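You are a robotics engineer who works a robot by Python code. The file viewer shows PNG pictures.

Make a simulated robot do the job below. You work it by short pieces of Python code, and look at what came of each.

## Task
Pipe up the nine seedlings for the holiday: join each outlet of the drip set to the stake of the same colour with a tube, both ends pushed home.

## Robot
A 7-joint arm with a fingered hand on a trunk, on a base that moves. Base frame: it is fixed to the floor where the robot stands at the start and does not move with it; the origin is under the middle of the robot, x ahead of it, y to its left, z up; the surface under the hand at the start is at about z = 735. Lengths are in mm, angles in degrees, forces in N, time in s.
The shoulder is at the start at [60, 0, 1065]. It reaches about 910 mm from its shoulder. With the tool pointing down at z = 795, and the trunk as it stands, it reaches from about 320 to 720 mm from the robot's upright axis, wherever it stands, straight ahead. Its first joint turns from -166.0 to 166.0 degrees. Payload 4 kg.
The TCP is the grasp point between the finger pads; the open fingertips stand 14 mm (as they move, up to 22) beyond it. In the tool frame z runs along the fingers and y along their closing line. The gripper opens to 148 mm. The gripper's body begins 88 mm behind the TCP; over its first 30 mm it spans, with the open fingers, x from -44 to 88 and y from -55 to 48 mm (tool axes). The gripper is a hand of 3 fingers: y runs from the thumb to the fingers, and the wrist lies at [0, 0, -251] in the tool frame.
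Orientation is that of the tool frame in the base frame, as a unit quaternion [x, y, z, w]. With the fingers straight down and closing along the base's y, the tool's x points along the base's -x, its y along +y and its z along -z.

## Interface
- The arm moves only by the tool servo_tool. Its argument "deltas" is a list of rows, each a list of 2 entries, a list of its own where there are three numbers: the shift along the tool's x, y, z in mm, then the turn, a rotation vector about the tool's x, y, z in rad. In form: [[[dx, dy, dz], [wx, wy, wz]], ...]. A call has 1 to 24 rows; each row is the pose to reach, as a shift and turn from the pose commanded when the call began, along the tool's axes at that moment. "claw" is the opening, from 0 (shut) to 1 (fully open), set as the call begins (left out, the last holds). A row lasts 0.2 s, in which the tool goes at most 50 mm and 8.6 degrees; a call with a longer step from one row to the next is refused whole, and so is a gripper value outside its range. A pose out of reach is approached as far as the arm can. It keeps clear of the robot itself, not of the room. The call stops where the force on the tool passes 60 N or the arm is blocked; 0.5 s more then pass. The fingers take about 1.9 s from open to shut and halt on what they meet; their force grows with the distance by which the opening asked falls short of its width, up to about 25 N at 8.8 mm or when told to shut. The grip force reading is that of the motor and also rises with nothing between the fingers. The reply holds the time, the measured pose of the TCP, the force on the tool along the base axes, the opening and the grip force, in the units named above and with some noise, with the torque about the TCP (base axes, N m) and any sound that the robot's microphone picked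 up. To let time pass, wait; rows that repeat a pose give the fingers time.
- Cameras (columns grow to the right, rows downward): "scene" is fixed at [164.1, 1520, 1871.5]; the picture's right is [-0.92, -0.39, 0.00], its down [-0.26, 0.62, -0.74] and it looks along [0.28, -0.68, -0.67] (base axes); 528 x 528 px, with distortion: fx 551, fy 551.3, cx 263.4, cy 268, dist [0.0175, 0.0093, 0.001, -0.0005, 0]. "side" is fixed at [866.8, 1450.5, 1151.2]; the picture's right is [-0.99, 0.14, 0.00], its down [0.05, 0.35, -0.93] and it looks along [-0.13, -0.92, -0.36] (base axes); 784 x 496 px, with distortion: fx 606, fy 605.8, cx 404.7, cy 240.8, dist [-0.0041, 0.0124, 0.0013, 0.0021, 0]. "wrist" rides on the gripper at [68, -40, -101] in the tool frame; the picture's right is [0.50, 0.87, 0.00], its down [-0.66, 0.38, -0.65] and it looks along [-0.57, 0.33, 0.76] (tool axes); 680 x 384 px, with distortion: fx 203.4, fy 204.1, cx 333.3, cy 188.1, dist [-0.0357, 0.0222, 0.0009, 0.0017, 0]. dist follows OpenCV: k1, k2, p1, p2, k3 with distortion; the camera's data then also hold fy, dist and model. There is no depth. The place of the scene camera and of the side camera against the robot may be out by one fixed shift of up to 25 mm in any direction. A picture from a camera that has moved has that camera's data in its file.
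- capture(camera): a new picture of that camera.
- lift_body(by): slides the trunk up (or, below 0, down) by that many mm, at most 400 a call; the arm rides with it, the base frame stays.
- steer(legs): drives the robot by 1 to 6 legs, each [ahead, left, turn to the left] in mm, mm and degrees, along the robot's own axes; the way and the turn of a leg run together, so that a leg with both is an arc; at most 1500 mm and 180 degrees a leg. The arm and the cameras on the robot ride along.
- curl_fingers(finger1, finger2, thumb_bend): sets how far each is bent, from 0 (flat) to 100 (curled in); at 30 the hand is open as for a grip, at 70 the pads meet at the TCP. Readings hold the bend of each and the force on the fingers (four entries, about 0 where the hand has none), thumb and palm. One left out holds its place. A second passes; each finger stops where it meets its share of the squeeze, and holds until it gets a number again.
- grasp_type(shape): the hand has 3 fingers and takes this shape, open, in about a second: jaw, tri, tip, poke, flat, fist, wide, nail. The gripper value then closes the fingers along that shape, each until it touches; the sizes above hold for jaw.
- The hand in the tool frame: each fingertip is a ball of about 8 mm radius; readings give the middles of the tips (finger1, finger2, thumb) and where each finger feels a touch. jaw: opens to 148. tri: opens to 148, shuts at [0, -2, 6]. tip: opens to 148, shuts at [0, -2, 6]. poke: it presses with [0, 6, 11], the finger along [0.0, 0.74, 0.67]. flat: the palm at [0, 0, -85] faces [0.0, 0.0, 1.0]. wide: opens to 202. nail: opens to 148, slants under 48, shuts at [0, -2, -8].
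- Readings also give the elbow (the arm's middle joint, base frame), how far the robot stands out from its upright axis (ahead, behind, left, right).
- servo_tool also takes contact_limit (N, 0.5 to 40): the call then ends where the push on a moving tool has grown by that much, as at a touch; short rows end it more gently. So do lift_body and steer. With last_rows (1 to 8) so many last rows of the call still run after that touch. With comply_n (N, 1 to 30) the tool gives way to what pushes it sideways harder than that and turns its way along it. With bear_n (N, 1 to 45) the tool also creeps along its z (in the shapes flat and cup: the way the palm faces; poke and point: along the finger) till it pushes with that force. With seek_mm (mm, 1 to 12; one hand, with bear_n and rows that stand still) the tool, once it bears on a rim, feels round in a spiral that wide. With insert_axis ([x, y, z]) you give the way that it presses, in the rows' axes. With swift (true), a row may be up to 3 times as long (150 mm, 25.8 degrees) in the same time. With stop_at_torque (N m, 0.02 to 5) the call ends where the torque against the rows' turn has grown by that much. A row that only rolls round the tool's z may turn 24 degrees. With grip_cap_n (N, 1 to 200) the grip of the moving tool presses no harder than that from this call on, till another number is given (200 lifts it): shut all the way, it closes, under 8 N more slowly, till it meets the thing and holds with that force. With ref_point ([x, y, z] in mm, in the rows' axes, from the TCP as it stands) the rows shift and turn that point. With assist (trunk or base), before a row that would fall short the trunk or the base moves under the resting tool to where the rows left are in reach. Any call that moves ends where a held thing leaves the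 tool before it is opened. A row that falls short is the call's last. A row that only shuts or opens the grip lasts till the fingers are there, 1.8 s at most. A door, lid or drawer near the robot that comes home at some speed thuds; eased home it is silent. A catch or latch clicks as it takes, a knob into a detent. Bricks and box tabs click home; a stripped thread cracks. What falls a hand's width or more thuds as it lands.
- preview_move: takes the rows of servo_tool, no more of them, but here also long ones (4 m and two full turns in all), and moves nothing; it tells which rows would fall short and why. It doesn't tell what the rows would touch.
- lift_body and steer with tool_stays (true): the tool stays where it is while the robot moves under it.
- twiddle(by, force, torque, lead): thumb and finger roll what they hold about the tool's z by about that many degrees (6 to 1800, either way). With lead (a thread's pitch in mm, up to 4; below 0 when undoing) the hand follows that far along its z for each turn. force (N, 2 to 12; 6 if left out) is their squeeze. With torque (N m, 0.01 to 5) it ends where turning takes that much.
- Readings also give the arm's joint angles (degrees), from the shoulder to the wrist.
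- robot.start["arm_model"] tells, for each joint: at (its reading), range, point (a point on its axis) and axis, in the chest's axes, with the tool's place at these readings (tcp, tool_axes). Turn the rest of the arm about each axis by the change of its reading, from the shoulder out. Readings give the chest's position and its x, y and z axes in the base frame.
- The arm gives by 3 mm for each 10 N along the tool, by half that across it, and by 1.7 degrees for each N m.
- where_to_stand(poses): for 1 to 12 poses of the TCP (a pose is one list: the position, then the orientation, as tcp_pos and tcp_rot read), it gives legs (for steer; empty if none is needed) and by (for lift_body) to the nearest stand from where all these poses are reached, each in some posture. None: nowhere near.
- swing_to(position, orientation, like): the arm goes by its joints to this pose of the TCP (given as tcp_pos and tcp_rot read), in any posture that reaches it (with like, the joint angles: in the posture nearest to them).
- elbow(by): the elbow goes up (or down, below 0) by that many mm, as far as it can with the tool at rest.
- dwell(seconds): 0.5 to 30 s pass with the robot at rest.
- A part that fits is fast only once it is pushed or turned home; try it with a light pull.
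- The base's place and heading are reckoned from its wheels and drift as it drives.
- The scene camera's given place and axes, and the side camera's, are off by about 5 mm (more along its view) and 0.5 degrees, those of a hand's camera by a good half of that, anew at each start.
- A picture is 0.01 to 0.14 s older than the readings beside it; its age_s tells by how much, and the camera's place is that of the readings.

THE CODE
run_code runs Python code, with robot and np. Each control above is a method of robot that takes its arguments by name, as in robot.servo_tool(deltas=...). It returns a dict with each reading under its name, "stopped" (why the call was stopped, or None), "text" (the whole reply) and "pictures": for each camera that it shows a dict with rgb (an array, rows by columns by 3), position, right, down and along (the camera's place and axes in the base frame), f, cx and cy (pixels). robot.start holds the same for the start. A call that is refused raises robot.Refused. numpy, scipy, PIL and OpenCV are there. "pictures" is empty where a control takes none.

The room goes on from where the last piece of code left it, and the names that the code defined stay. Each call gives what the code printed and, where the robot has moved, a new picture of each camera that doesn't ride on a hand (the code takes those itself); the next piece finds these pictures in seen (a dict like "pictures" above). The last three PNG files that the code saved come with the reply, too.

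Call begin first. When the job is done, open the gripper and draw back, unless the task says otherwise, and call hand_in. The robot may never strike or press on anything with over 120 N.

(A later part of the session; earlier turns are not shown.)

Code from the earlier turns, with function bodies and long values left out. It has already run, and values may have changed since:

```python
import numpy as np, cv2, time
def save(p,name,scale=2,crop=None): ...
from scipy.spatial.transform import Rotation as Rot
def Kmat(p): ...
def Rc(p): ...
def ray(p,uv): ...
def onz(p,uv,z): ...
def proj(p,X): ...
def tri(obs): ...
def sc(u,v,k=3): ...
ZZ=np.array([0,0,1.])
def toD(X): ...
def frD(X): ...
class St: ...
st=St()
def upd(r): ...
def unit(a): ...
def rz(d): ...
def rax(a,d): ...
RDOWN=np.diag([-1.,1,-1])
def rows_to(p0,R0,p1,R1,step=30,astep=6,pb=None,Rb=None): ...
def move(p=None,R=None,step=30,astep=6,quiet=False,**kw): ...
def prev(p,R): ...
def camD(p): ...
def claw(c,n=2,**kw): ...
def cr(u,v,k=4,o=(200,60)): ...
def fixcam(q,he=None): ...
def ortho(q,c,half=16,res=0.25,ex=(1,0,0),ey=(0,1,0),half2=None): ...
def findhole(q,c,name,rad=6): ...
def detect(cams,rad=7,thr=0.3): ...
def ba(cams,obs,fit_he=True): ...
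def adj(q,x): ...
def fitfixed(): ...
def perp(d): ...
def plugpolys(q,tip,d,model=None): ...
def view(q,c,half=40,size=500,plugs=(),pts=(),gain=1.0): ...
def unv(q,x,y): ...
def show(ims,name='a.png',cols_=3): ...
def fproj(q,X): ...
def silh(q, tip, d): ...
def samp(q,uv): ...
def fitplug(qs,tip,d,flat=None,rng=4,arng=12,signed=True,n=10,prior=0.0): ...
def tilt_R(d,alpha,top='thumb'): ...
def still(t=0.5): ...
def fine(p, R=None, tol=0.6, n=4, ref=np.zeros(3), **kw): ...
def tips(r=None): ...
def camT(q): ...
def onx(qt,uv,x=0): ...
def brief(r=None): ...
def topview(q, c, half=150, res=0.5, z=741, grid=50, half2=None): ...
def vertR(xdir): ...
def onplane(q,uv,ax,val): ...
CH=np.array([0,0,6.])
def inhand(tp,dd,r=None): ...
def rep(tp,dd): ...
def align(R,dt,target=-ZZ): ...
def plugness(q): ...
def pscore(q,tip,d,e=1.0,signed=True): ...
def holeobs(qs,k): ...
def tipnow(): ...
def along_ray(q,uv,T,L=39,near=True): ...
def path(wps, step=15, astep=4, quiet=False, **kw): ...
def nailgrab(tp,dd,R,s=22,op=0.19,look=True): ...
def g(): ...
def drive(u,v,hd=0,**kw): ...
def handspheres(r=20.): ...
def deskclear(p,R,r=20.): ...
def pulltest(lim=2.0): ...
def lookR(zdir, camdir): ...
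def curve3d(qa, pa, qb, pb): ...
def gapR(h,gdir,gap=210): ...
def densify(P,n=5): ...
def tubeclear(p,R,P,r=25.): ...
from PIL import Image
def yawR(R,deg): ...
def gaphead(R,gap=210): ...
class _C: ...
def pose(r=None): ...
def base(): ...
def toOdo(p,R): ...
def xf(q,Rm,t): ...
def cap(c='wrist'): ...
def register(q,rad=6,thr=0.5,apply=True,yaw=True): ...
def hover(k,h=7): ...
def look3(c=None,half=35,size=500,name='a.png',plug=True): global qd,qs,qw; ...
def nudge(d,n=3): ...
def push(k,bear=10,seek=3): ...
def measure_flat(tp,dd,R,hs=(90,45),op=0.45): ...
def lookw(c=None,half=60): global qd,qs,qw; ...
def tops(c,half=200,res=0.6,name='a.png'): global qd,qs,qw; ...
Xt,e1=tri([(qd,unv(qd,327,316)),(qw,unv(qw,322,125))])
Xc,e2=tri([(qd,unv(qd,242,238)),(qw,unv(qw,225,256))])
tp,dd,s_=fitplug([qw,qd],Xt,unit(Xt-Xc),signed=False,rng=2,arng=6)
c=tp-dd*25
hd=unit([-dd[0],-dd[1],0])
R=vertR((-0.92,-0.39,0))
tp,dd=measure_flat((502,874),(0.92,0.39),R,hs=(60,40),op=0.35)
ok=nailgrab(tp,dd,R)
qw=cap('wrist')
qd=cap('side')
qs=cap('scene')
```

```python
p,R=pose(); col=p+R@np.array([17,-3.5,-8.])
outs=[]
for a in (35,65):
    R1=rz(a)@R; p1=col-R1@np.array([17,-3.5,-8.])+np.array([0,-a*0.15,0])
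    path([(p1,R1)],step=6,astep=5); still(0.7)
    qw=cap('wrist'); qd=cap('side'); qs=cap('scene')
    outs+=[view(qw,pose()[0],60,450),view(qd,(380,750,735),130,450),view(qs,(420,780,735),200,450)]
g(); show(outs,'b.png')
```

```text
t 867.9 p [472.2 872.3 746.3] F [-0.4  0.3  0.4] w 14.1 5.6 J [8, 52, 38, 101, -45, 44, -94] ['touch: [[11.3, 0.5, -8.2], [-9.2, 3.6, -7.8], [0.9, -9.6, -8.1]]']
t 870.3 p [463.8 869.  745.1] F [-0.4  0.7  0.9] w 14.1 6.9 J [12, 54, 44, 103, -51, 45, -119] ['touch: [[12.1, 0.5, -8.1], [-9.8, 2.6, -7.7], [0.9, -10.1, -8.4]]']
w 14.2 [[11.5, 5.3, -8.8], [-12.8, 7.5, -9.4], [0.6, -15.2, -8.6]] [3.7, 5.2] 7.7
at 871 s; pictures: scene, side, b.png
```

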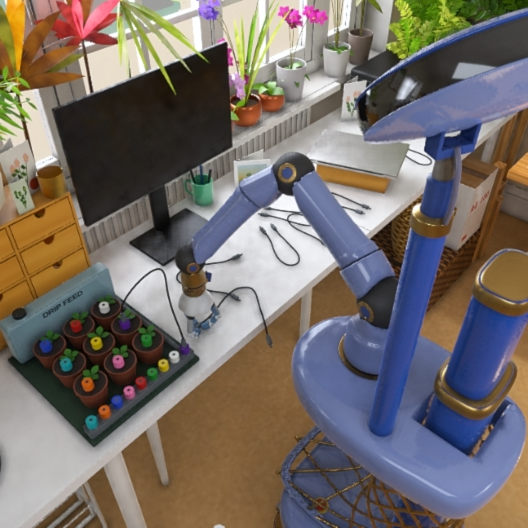

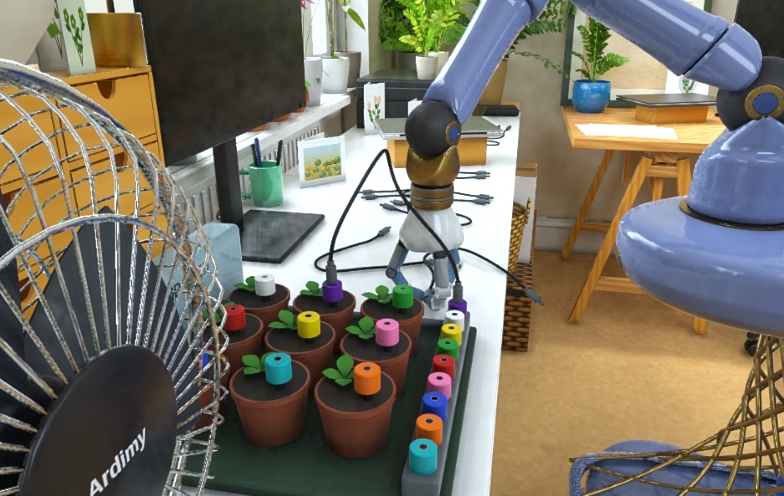

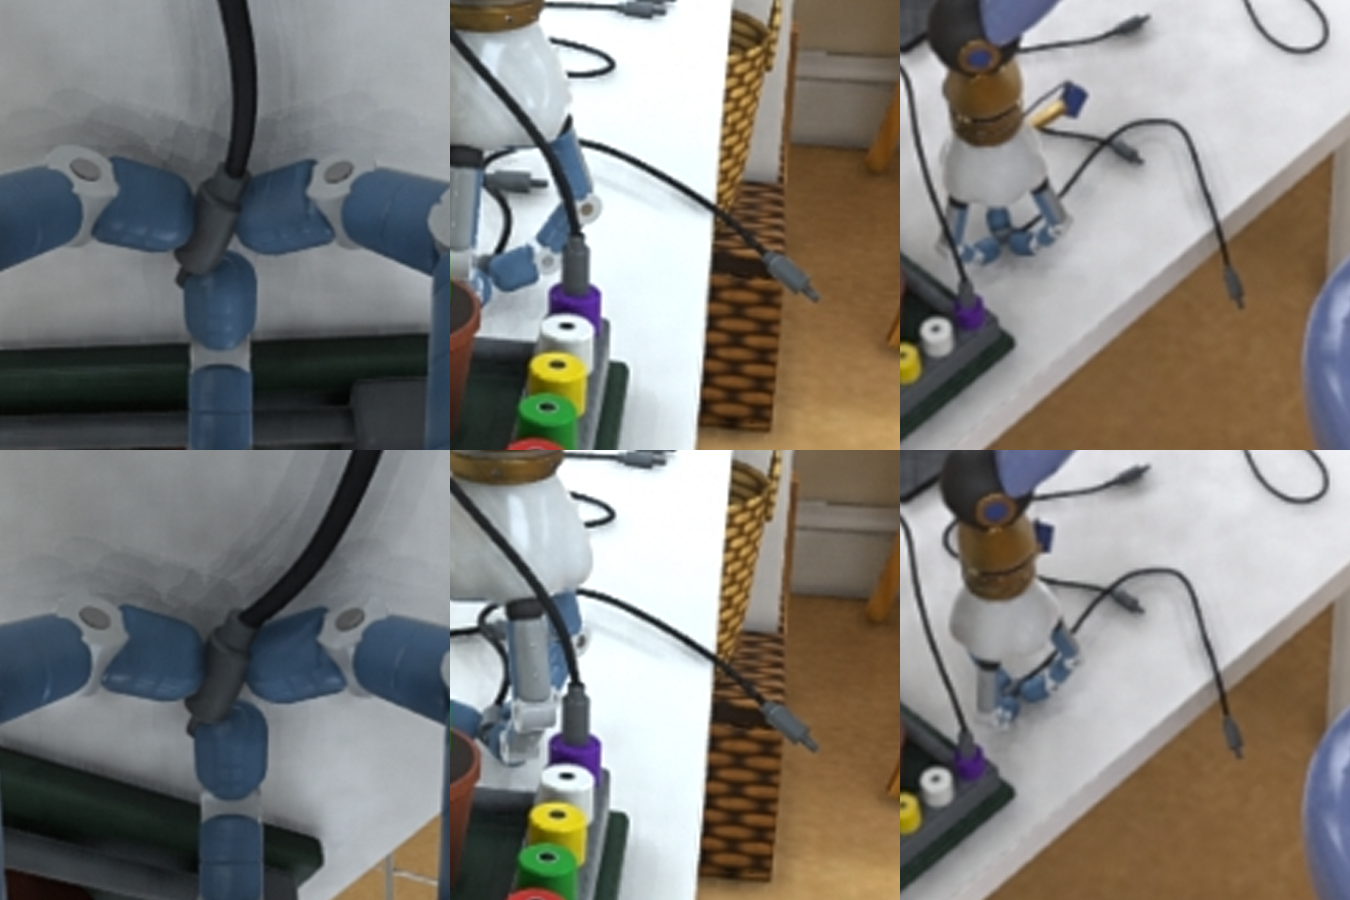

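```python
p,R=pose(); move((p[0],p[1],738.5),R,step=3,quiet=True)
claw(0.22,n=3,grip_cap_n=200); still(1.0)
p,R=pose(); move(p+ZZ*35,R,step=15,quiet=True); still()
qw=cap('wrist')
tp=p+R@np.array([-22,-3.5,0]); tp[2]=742
tp,dd,s_=fitplug([qw],tp,-R[:,0],flat=742,rng=5,arng=12); print(tp,dd,s_)
outs=[view(qw,tp-dd*19,45,450,plugs=[(tp,dd)])]
if s_>2:
    ok=nailgrab(tp,dd,R); print(ok); still(1)
qw=cap('wrist'); qd=cap('side'); qs=cap('scene')
show(outs+[view(qd,(380,750,735),130,450),view(qs,(420,780,735),200,450)],'b.png')
```

```text
[466.6 886.4 742. ] [-0.1  1.   0. ] 3.8899964021714357
touch z 734.8 [[17.9, 10.3, -0.2], None, None]
w 15.2 [[11.8, 6.1, -8.8], [-11.6, 7.0, -9.1], [0.7, -16.6, -7.6]] [3.2, 5.0, 0.0, 0.1, 7.1, 0.1] [[10.5, -0.1, -8.7], [-9.3, 3.4, -8.5], [1.3, -11.0, -7.8]]
True
at 891 s; pictures: scene, side, b.png
```

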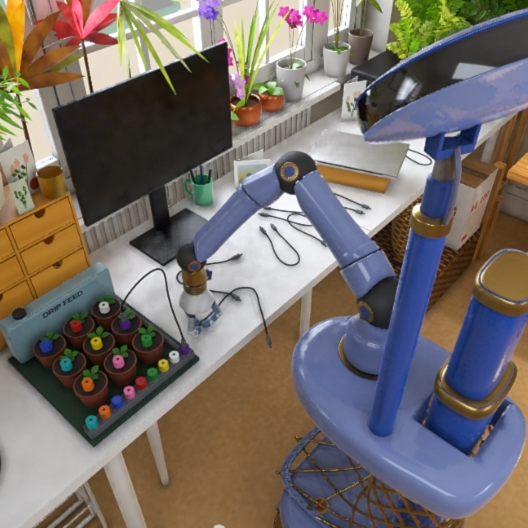

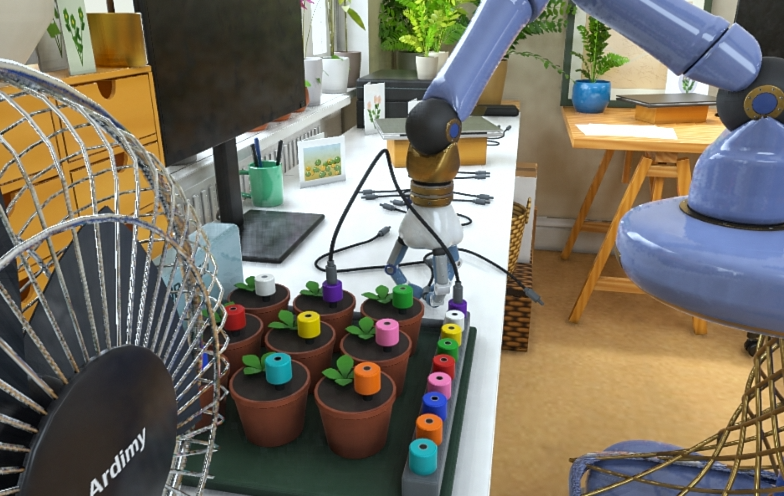

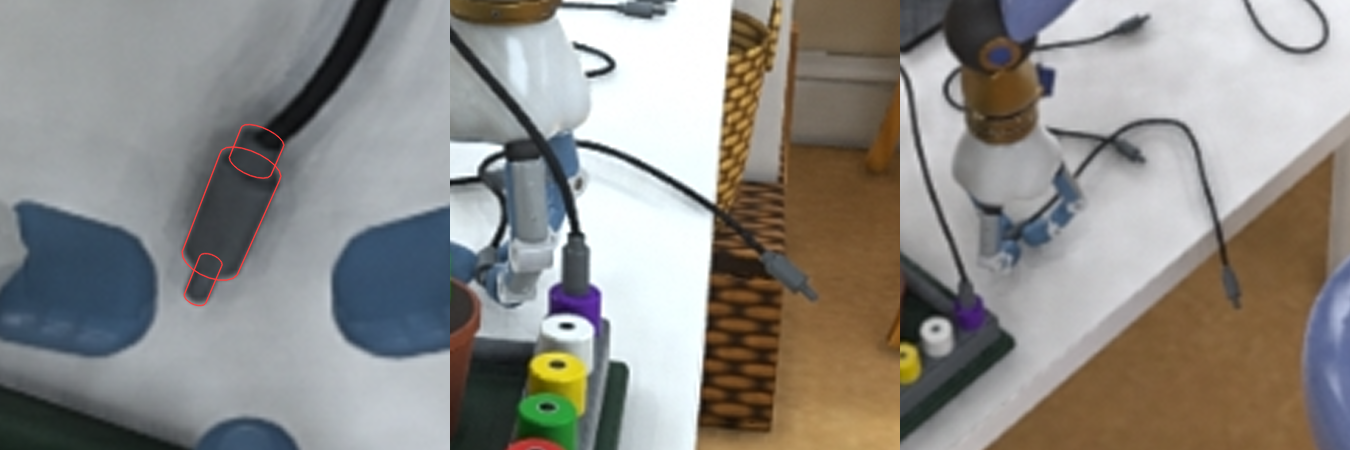

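```python
p,R=pose()
path([((520,855,752),vertR((-0.5,-0.86,0))),((660,860,752),vertR((-0.8,-0.6,0)))],step=10,astep=5); g()
tops((520,780),200,0.65,'b.png')
```

```text
t 895.2 p [659.1 860.9 751.5] F [ 0.9 -0.4 -0.3] w 14.7 6.9 J [-4, 79, 36, 33, -36, 74, -103] ['touch: [[10.8, 0.7, -7.4], [-10.5, 3.0, -8.0], [0.6, -11.4, -8.2]]']
w 14.7 [[11.8, 6.1, -8.8], [-11.6, 7.0, -9.1], [0.7, -16.6, -7.6]] [3.5, 5.5] 8.0
at 896 s; pictures: scene, side, b.png
```

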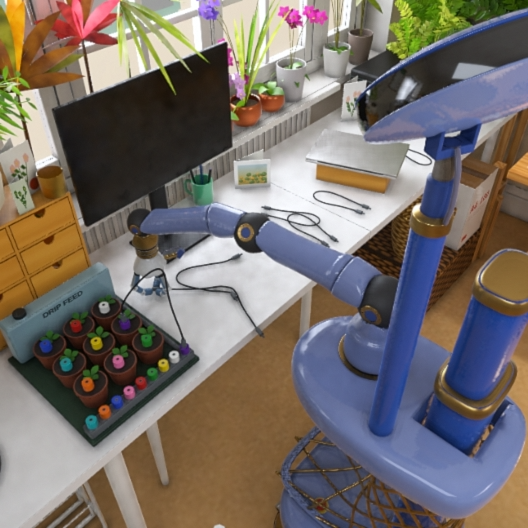

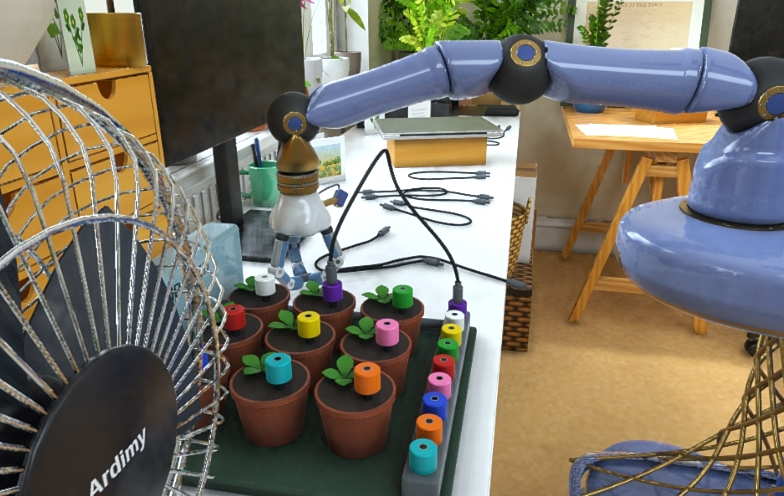

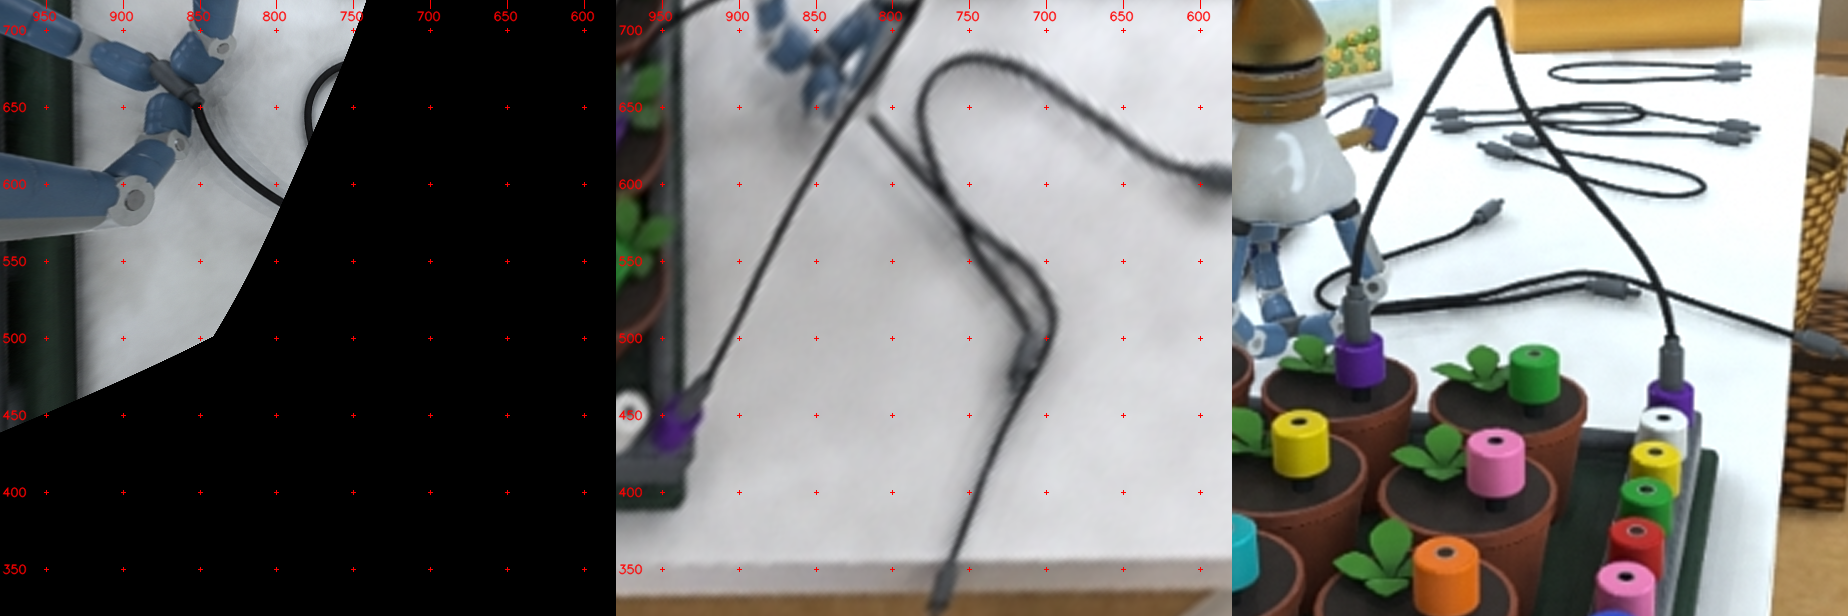

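```python
p,R=pose()
R0=vertR((-0.85,-0.5,0))
path([((640,830,800),R0)],step=10,astep=5); g()
outs=[]
for a in (0,25,-20):
    R1=R0@Rot.from_rotvec([0,np.radians(a),0]).as_matrix()
    path([((640,830,800),R1)],step=10,astep=5,quiet=True); still()
    qw=cap('wrist'); qd=cap('side'); p,R=pose(); print(a,R[:,0])
    outs+=[view(qw,p+R[:,0]*20,60,450),view(qd,p+np.array([-50,-30,0]),110,450)]
path([((640,830,800),R0)],step=10,astep=5,quiet=True); g()
show(outs[0::2]+outs[1::2],'b.png')
```

```text
t 898.0 p [640.4 829.9 799.8] F [0.1 0.1 0.2] w 14.7 6.6 J [3, 67, 35, 52, -34, 70, -94] ['touch: [[10.8, 1.0, -7.4], [-9.8, 3.0, -8.1], [1.3, -10.8, -8.7]]']
w 14.7 [[11.8, 6.1, -8.8], [-11.6, 7.0, -9.1], [0.7, -16.6, -7.6]] [3.7, 5.5] 7.9
0 [-0.9 -0.5  0. ]
PATH FAIL err 0.8 15.7 t 900.0 p [639.7 829.7 799.3] F [-0.2  0.3 -1. ] w 14.4 8.6 J [-10, 83, 27, 11, -29, 96, -105] ['touch: [[10.6, 0.7, -8.2], [-9.5, 1.9, -7.9], [1.1, -10.8, -7.9]]', 'out of reach, approached as far as the arm can: row 3 (row 3: the arm is stretched; short by 1.0 mm and 6.0 de']
25 [-0.9 -0.5  0.2]
-20 [-0.8 -0.5 -0.3]
w 14.4 [[11.4, 5.7, -9.4], [-11.8, 6.0, -9.8], [-0.3, -16.5, -9.0]] [5.1, 6.4] 8.9
at 904 s; pictures: scene, side, b.png
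```

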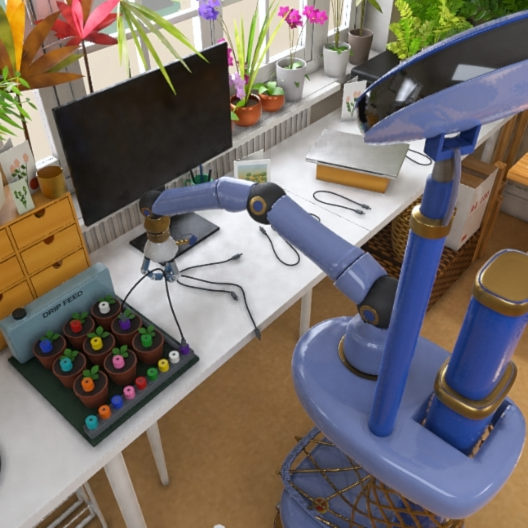

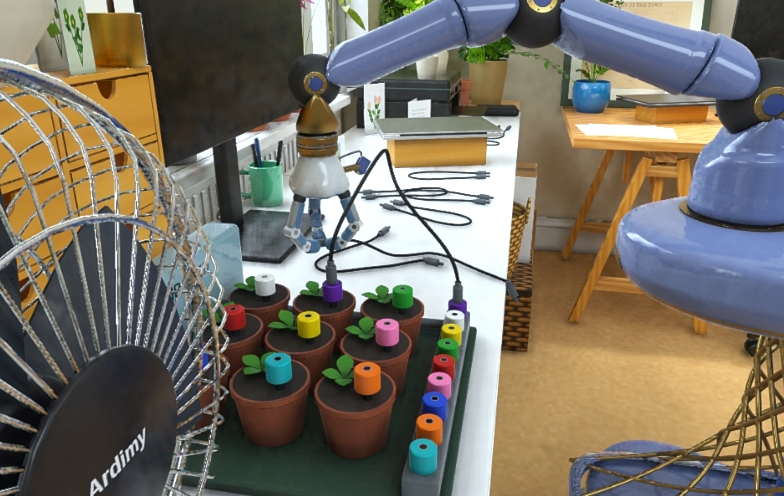

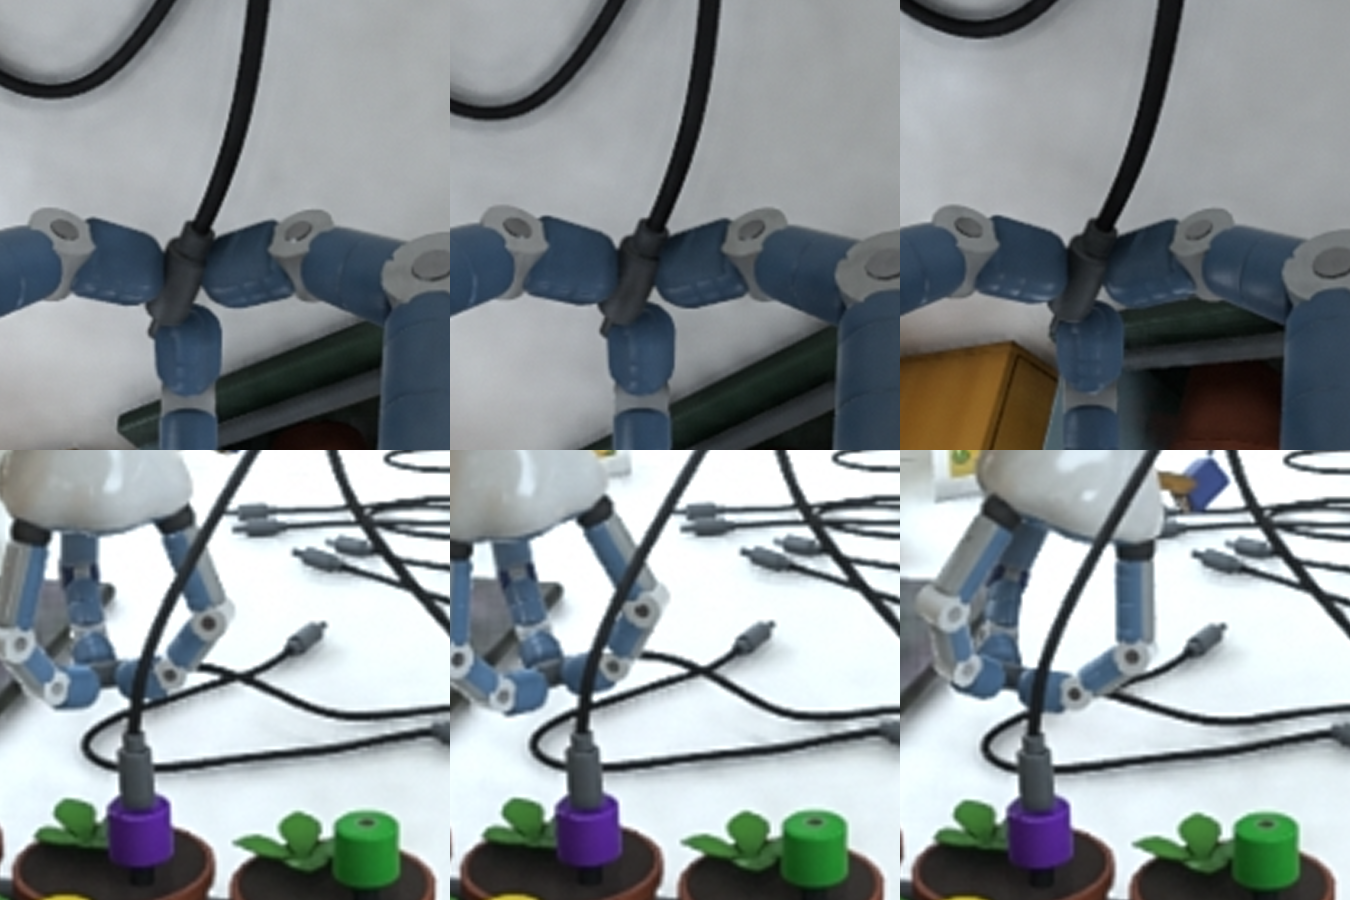

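```python
outs=[]
for a in (-30,20):
    path([((625,825,795),rz(a)@R0)],step=10,astep=5,quiet=True); still()
    qw=cap('wrist'); qd=cap('side'); p,R=pose()
    outs+=[view(qw,p+R[:,0]*20,60,450),view(qd,(360,765,725),60,450)]
path([((590,815,775),R0)],step=8,astep=5,quiet=True); still(); g()
qw=cap('wrist'); qd=cap('side'); p,R=pose()
outs+=[view(qw,p+R[:,0]*20,60,450),view(qd,(360,765,725),60,450)]
show(outs[0::2]+outs[1::2],'b.png')
```

```text
w 14.3 [[12.1, 5.7, -8.7], [-11.8, 6.0, -9.8], [-0.3, -16.5, -9.0]] [5.1, 6.5] 9.1
at 911 s; pictures: scene, side, b.png
```

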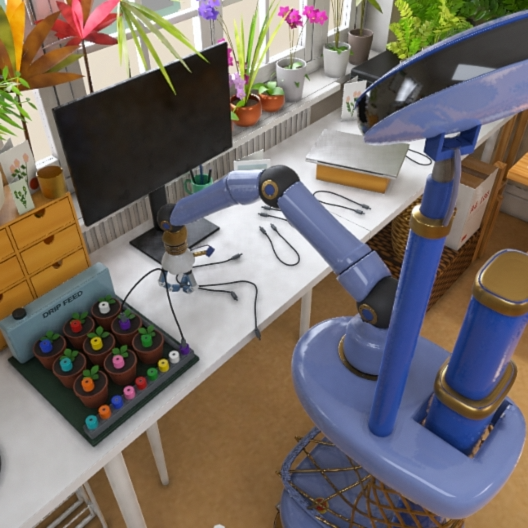

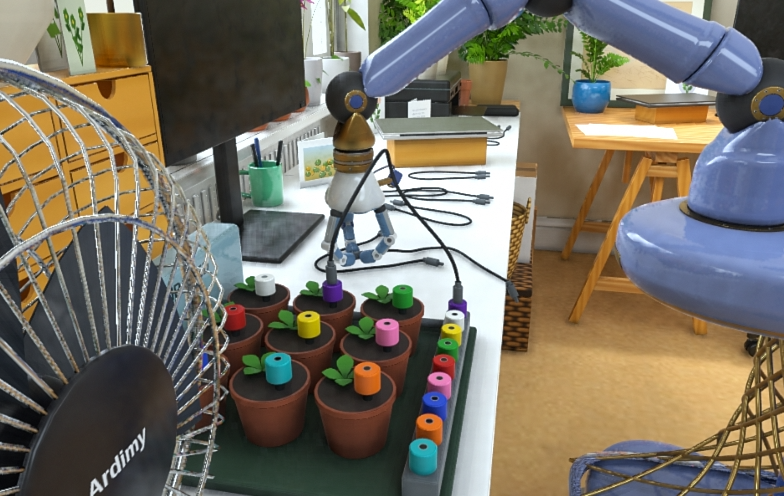

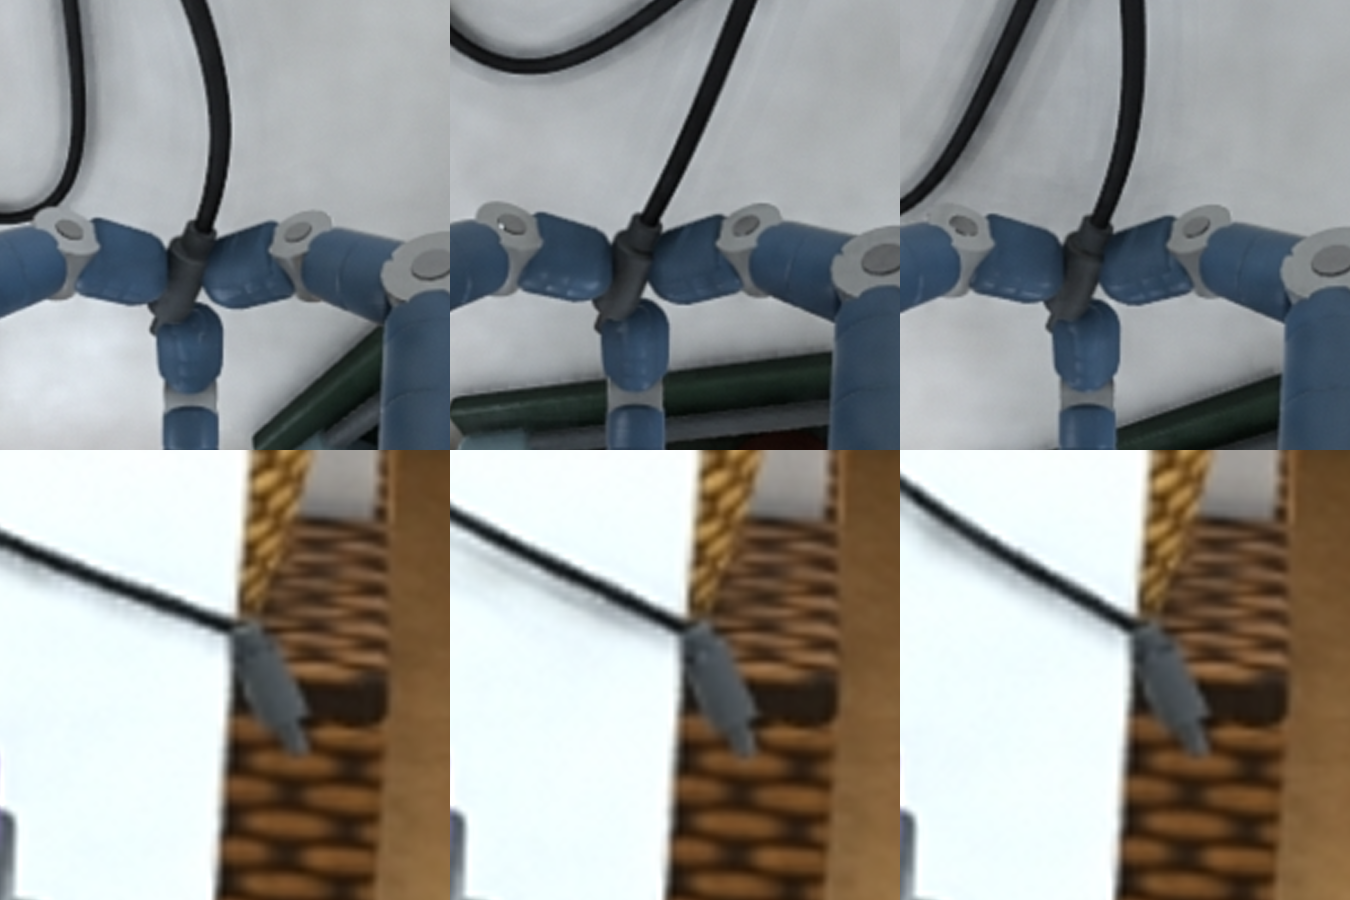

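```python
path([((540,790,860),vertR((-0.95,-0.3,0))),((480,775,930),vertR((-1,-0.1,0)))],step=10,astep=5); still(1); g()
def sides(c,half=200,name='b.png'):
    global qw,qd,qs
    qw=cap('wrist'); qd=cap('side'); qs=cap('scene')
    show([view(qd,c,half,550),view(qs,c,half,550),cv2.resize(qw['rgb'],(974,550))],name)
sides((430,770,830))
```

```text
t 915.8 p [478.6 775.1 930.5] F [ 0.1 -0.4 -0.3] w 14.5 9.1 J [13, 25, 27, 99, -13, 59, -76] ['touch: [[9.8, 0.0, -6.5], [-10.2, 1.2, -8.9], [1.0, -10.8, -6.5]]']
w 14.5 [[12.1, 5.7, -8.7], [-11.8, 6.0, -9.8], [-0.3, -16.5, -9.0]] [5.3, 6.9] 9.3
at 917 s; pictures: scene, side
```

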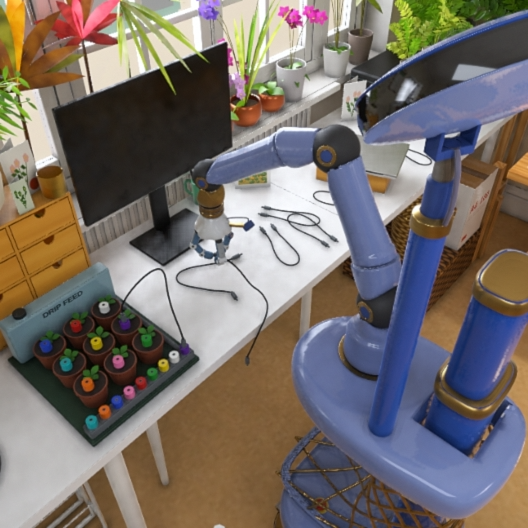

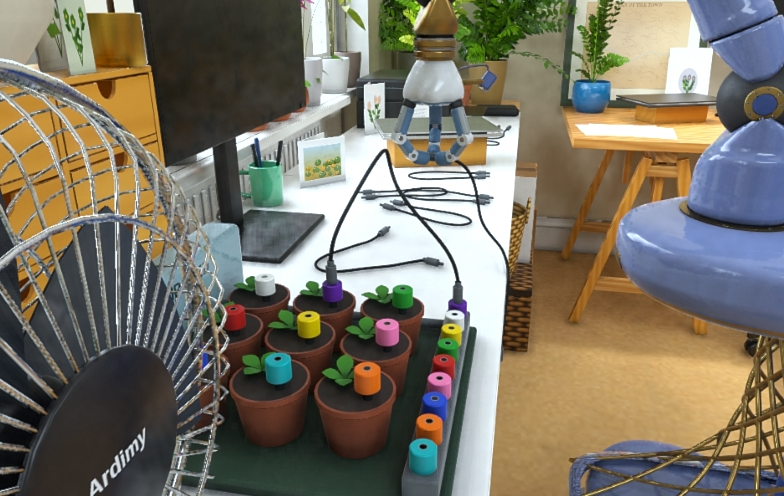

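```python
path([((540,810,850),vertR((-0.95,-0.25,0))),((585,835,775),vertR((-0.9,-0.4,0)))],step=10,astep=5); still(1); g()
def edgeview(v,name='b.png'):
    global qw,qd,qs
    qw=cap('wrist'); qd=cap('side'); qs=cap('scene')
    show([view(qd,(350,v,715),70,500,pts=[(359,v,735),(320,v,735),(320,v,696)]),view(qs,(450,v,735),190,500)],name)
edgeview(770)
```

```text
t 921.7 p [585.3 833.9 775.9] F [0.5 1.2 0.4] w 14.0 9.0 J [1, 56, 24, 74, -25, 54, -85] ['touch: [[10.4, -0.6, -6.4], [-10.3, 1.8, -8.0], [1.4, -10.2, -6.9]]']
w 14.0 [[10.8, 6.6, -9.8], [-11.8, 6.0, -9.8], [-0.3, -16.5, -9.0]] [5.5, 6.3] 9.1
at 923 s; pictures: scene, side, b.png
```

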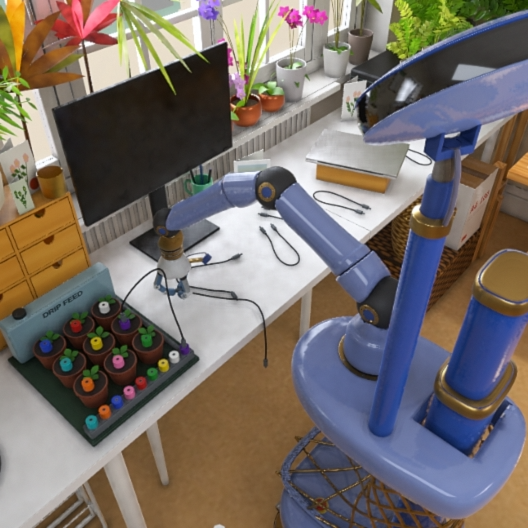

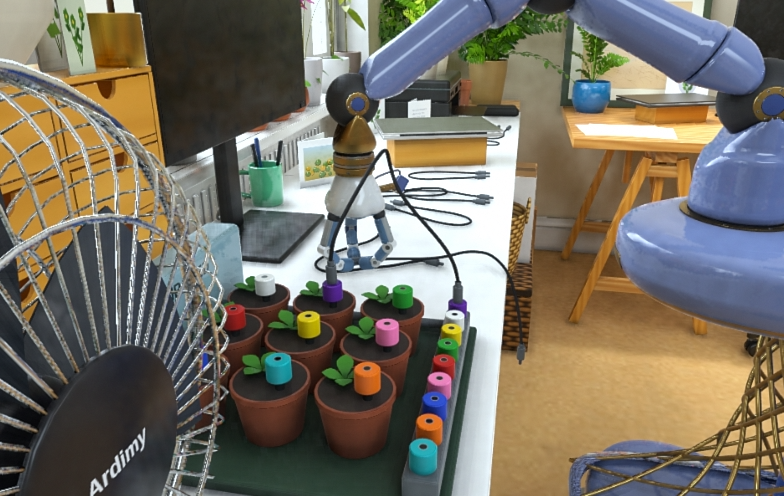

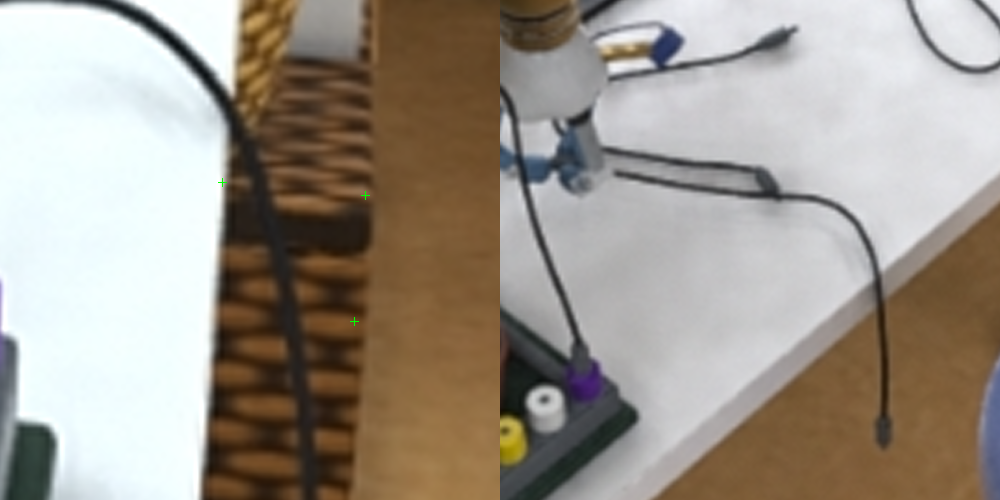

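```python
path([((640,860,748),vertR((-0.9,-0.4,0)))],step=8,astep=5); still(1); g()
edgeview(740)
```

```text
t 925.1 p [639.5 860.5 747.7] F [-0.4  0.2 -0.5] w 14.5 8.3 J [-5, 72, 24, 47, -25, 66, -90] ['touch: [[10.7, -0.5, -6.1], [-10.6, 2.1, -8.5], [1.7, -10.2, -8.2]]']
w 14.5 [[10.8, 6.6, -9.8], [-11.8, 6.0, -9.8], [-0.3, -16.5, -9.0]] [5.4, 6.4] 9.4
at 926 s; pictures: scene, side, b.png
```

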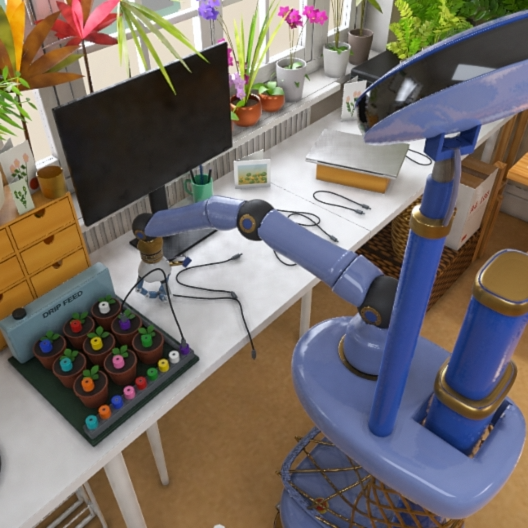

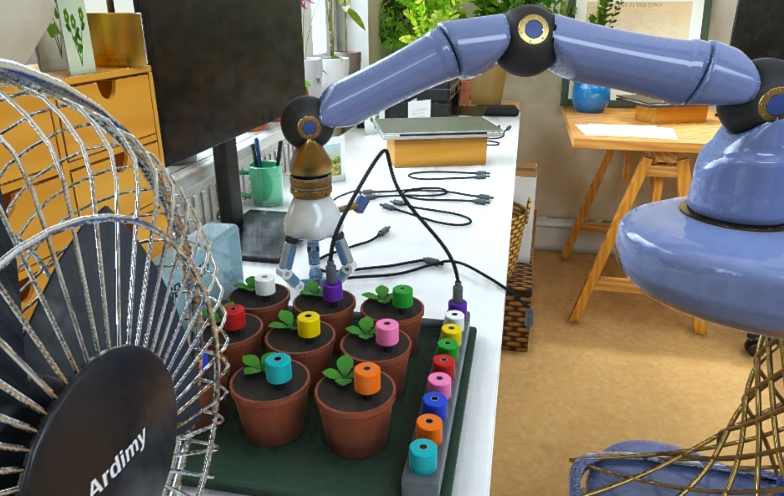

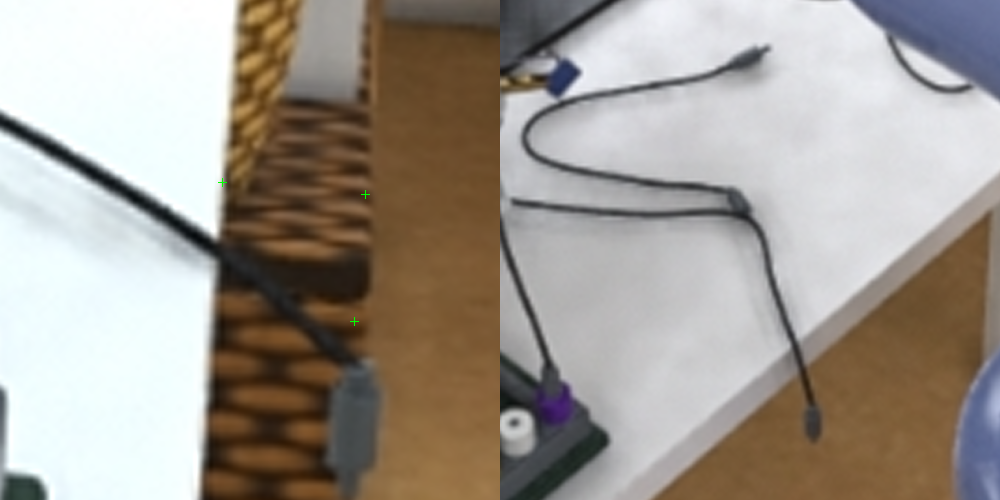

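```python
def laydown():
    p,R=pose(); move((p[0],p[1],738.5),R,step=3,quiet=True)
    claw(0.22,n=3,grip_cap_n=200); still(0.7)
    p,R=pose(); move(p+ZZ*70,R,step=15,quiet=True)
    upd(robot.grasp_type(shape='jaw'));claw(0.4,n=1)
laydown()
RU=RDOWN@rz(-30)
path([((500,800,850),None),((330,800,800),RU)],step=25); still()
qw=cap('wrist'); qd=cap('side'); qs=cap('scene')
c=np.array([322,805,700.])
show([view(qw,c,60,500),view(qd,c,60,500),view(qs,(450,780,735),200,500)],'b.png')
```

```text
t 939.2 p [331.1 799.2 802.7] F [-0.3 -0.2  0.2] w 59.1 0.1 J [11, 23, 31, 135, -26, 28, -79] []
at 940 s; pictures: scene, side, b.png
```

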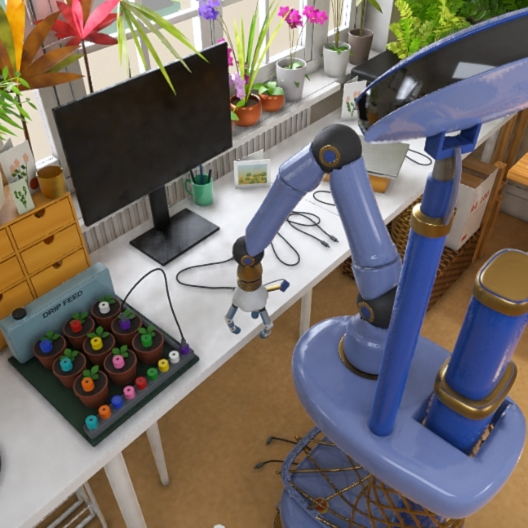

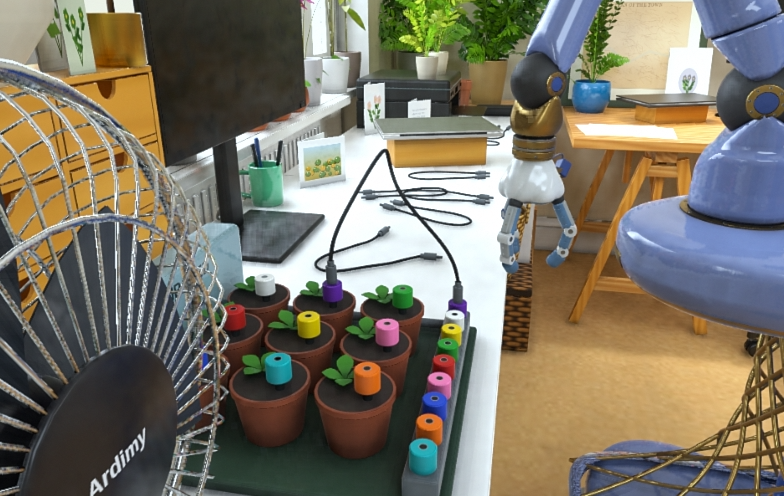

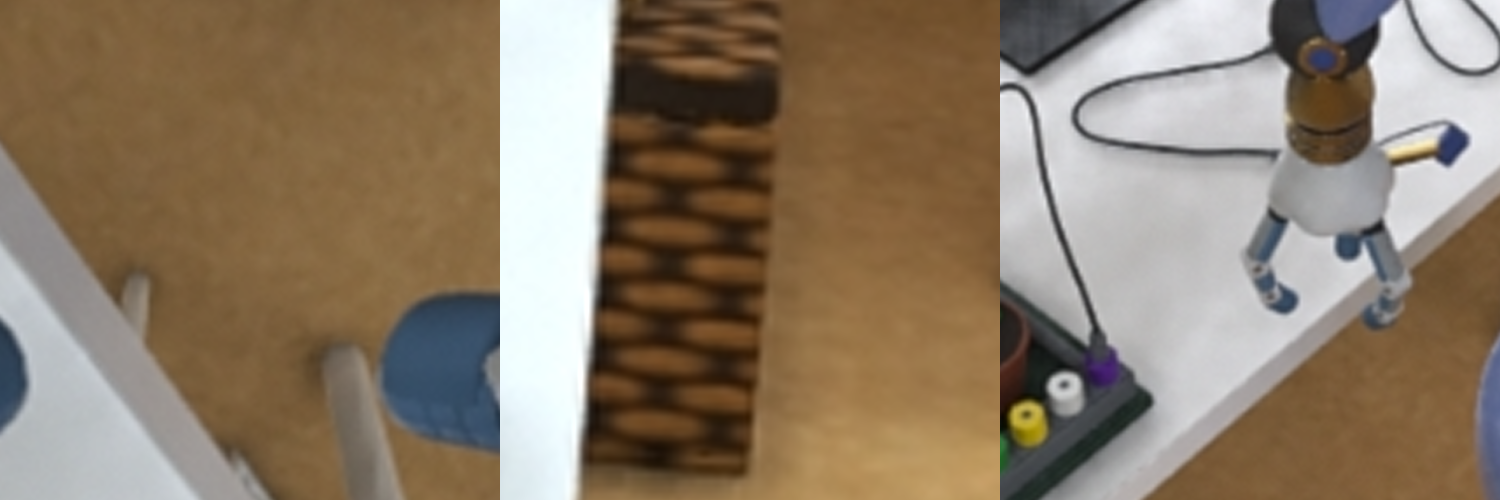

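```python
print(st.r['trunk travel left (down, up)'],st.r['stands out'],st.r['chest position'],base())
for uv in [(268,440),(258,465),(300,440),(283,462)]: print(onz(qs,np.array(uv,float),6))
Image.fromarray(cv2.resize(qs['rgb'][400:528,220:380],None,fx=6,fy=6,interpolation=cv2.INTER_CUBIC)).save('a.png')
Image.fromarray(cv2.resize(qw['rgb'],None,fx=2,fy=2,interpolation=cv2.INTER_CUBIC)).save('b.png')
```

```text
[-464.0, 126.0] [425.0, 336.0, 324.0, 319.0] [195.1, 680.2, 1027.6] (-33.24464886261212, 704.5810048663345, 0.3927454050223523)
[405.5 671.3   6. ]
[365.7 769.3   6. ]
[316.3 591.9   6. ]
[306.1 700.7   6. ]
at 940 s; pictures: a.png, b.png
```

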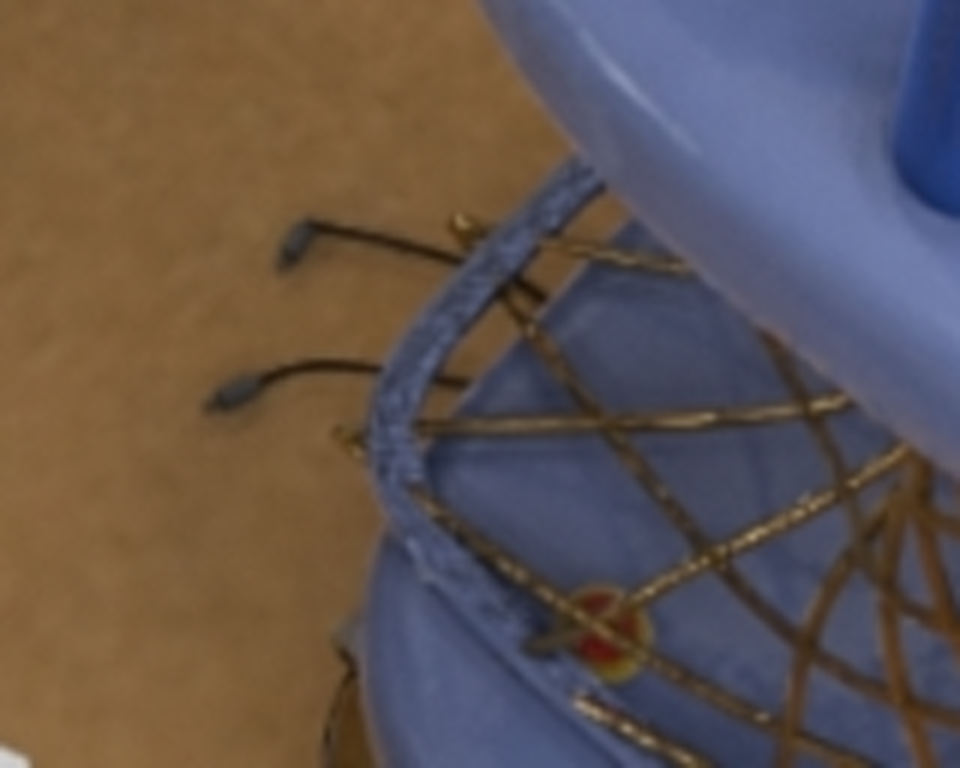

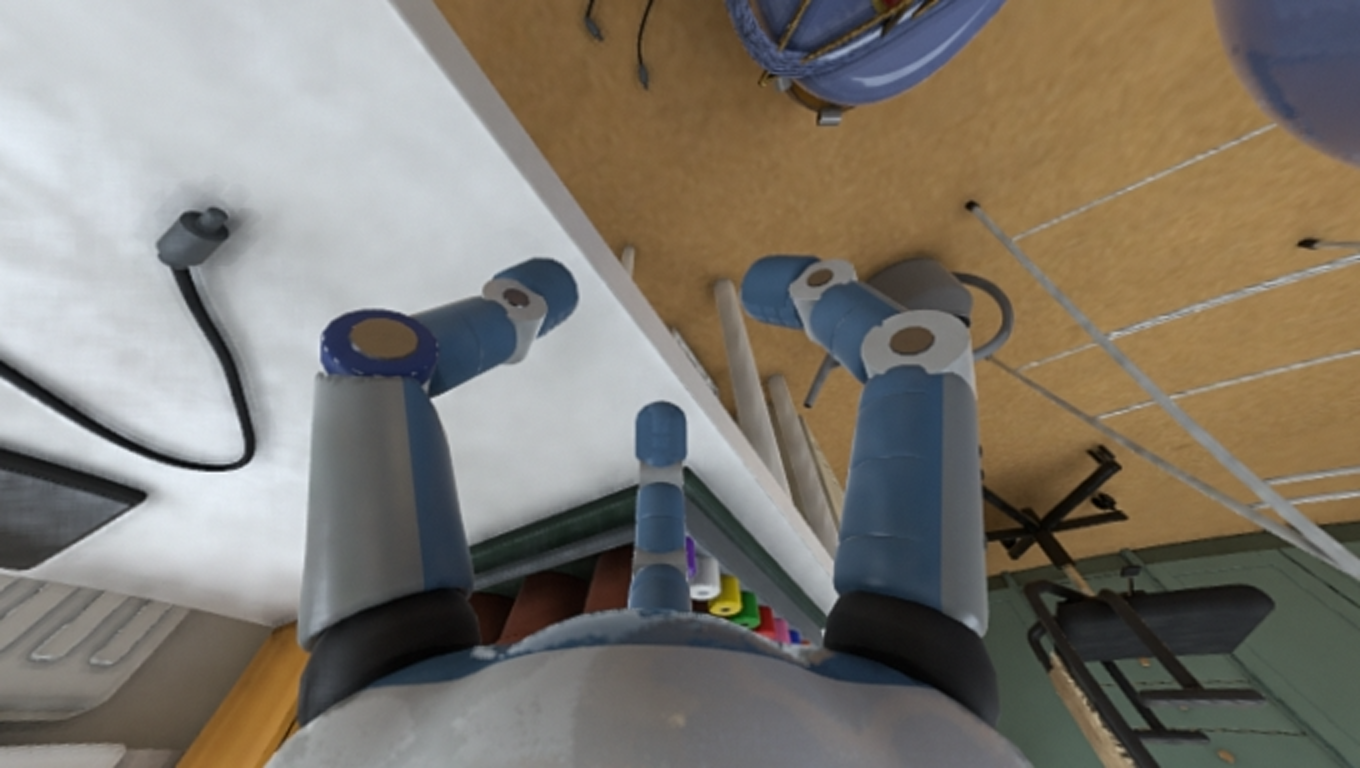

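```python
claw(1.0,n=1)
path([((300,800,1080),None),((130,1130,1080),lookR(unit((-0.25,-0.1,-0.96)),(0.9,0.4,0)))],step=30); still()
q1=cap('wrist')
Image.fromarray(cv2.resize(q1['rgb'],None,fx=1.6,fy=1.6,interpolation=cv2.INTER_CUBIC)).save('a.png')
Image.fromarray(topview(q1,(-300,700),half=900,res=2.0,z=0,grid=200,half2=700)).save('b.png')
```

```text
t 951.5 p [ 131.  1128.8 1079.2] F [ 0.9 -0.  -0.3] w 146.4 0.2 J [-28, 34, 67, 77, -16, 93, -172] []
at 952 s; pictures: scene, side, a.png, b.png
```

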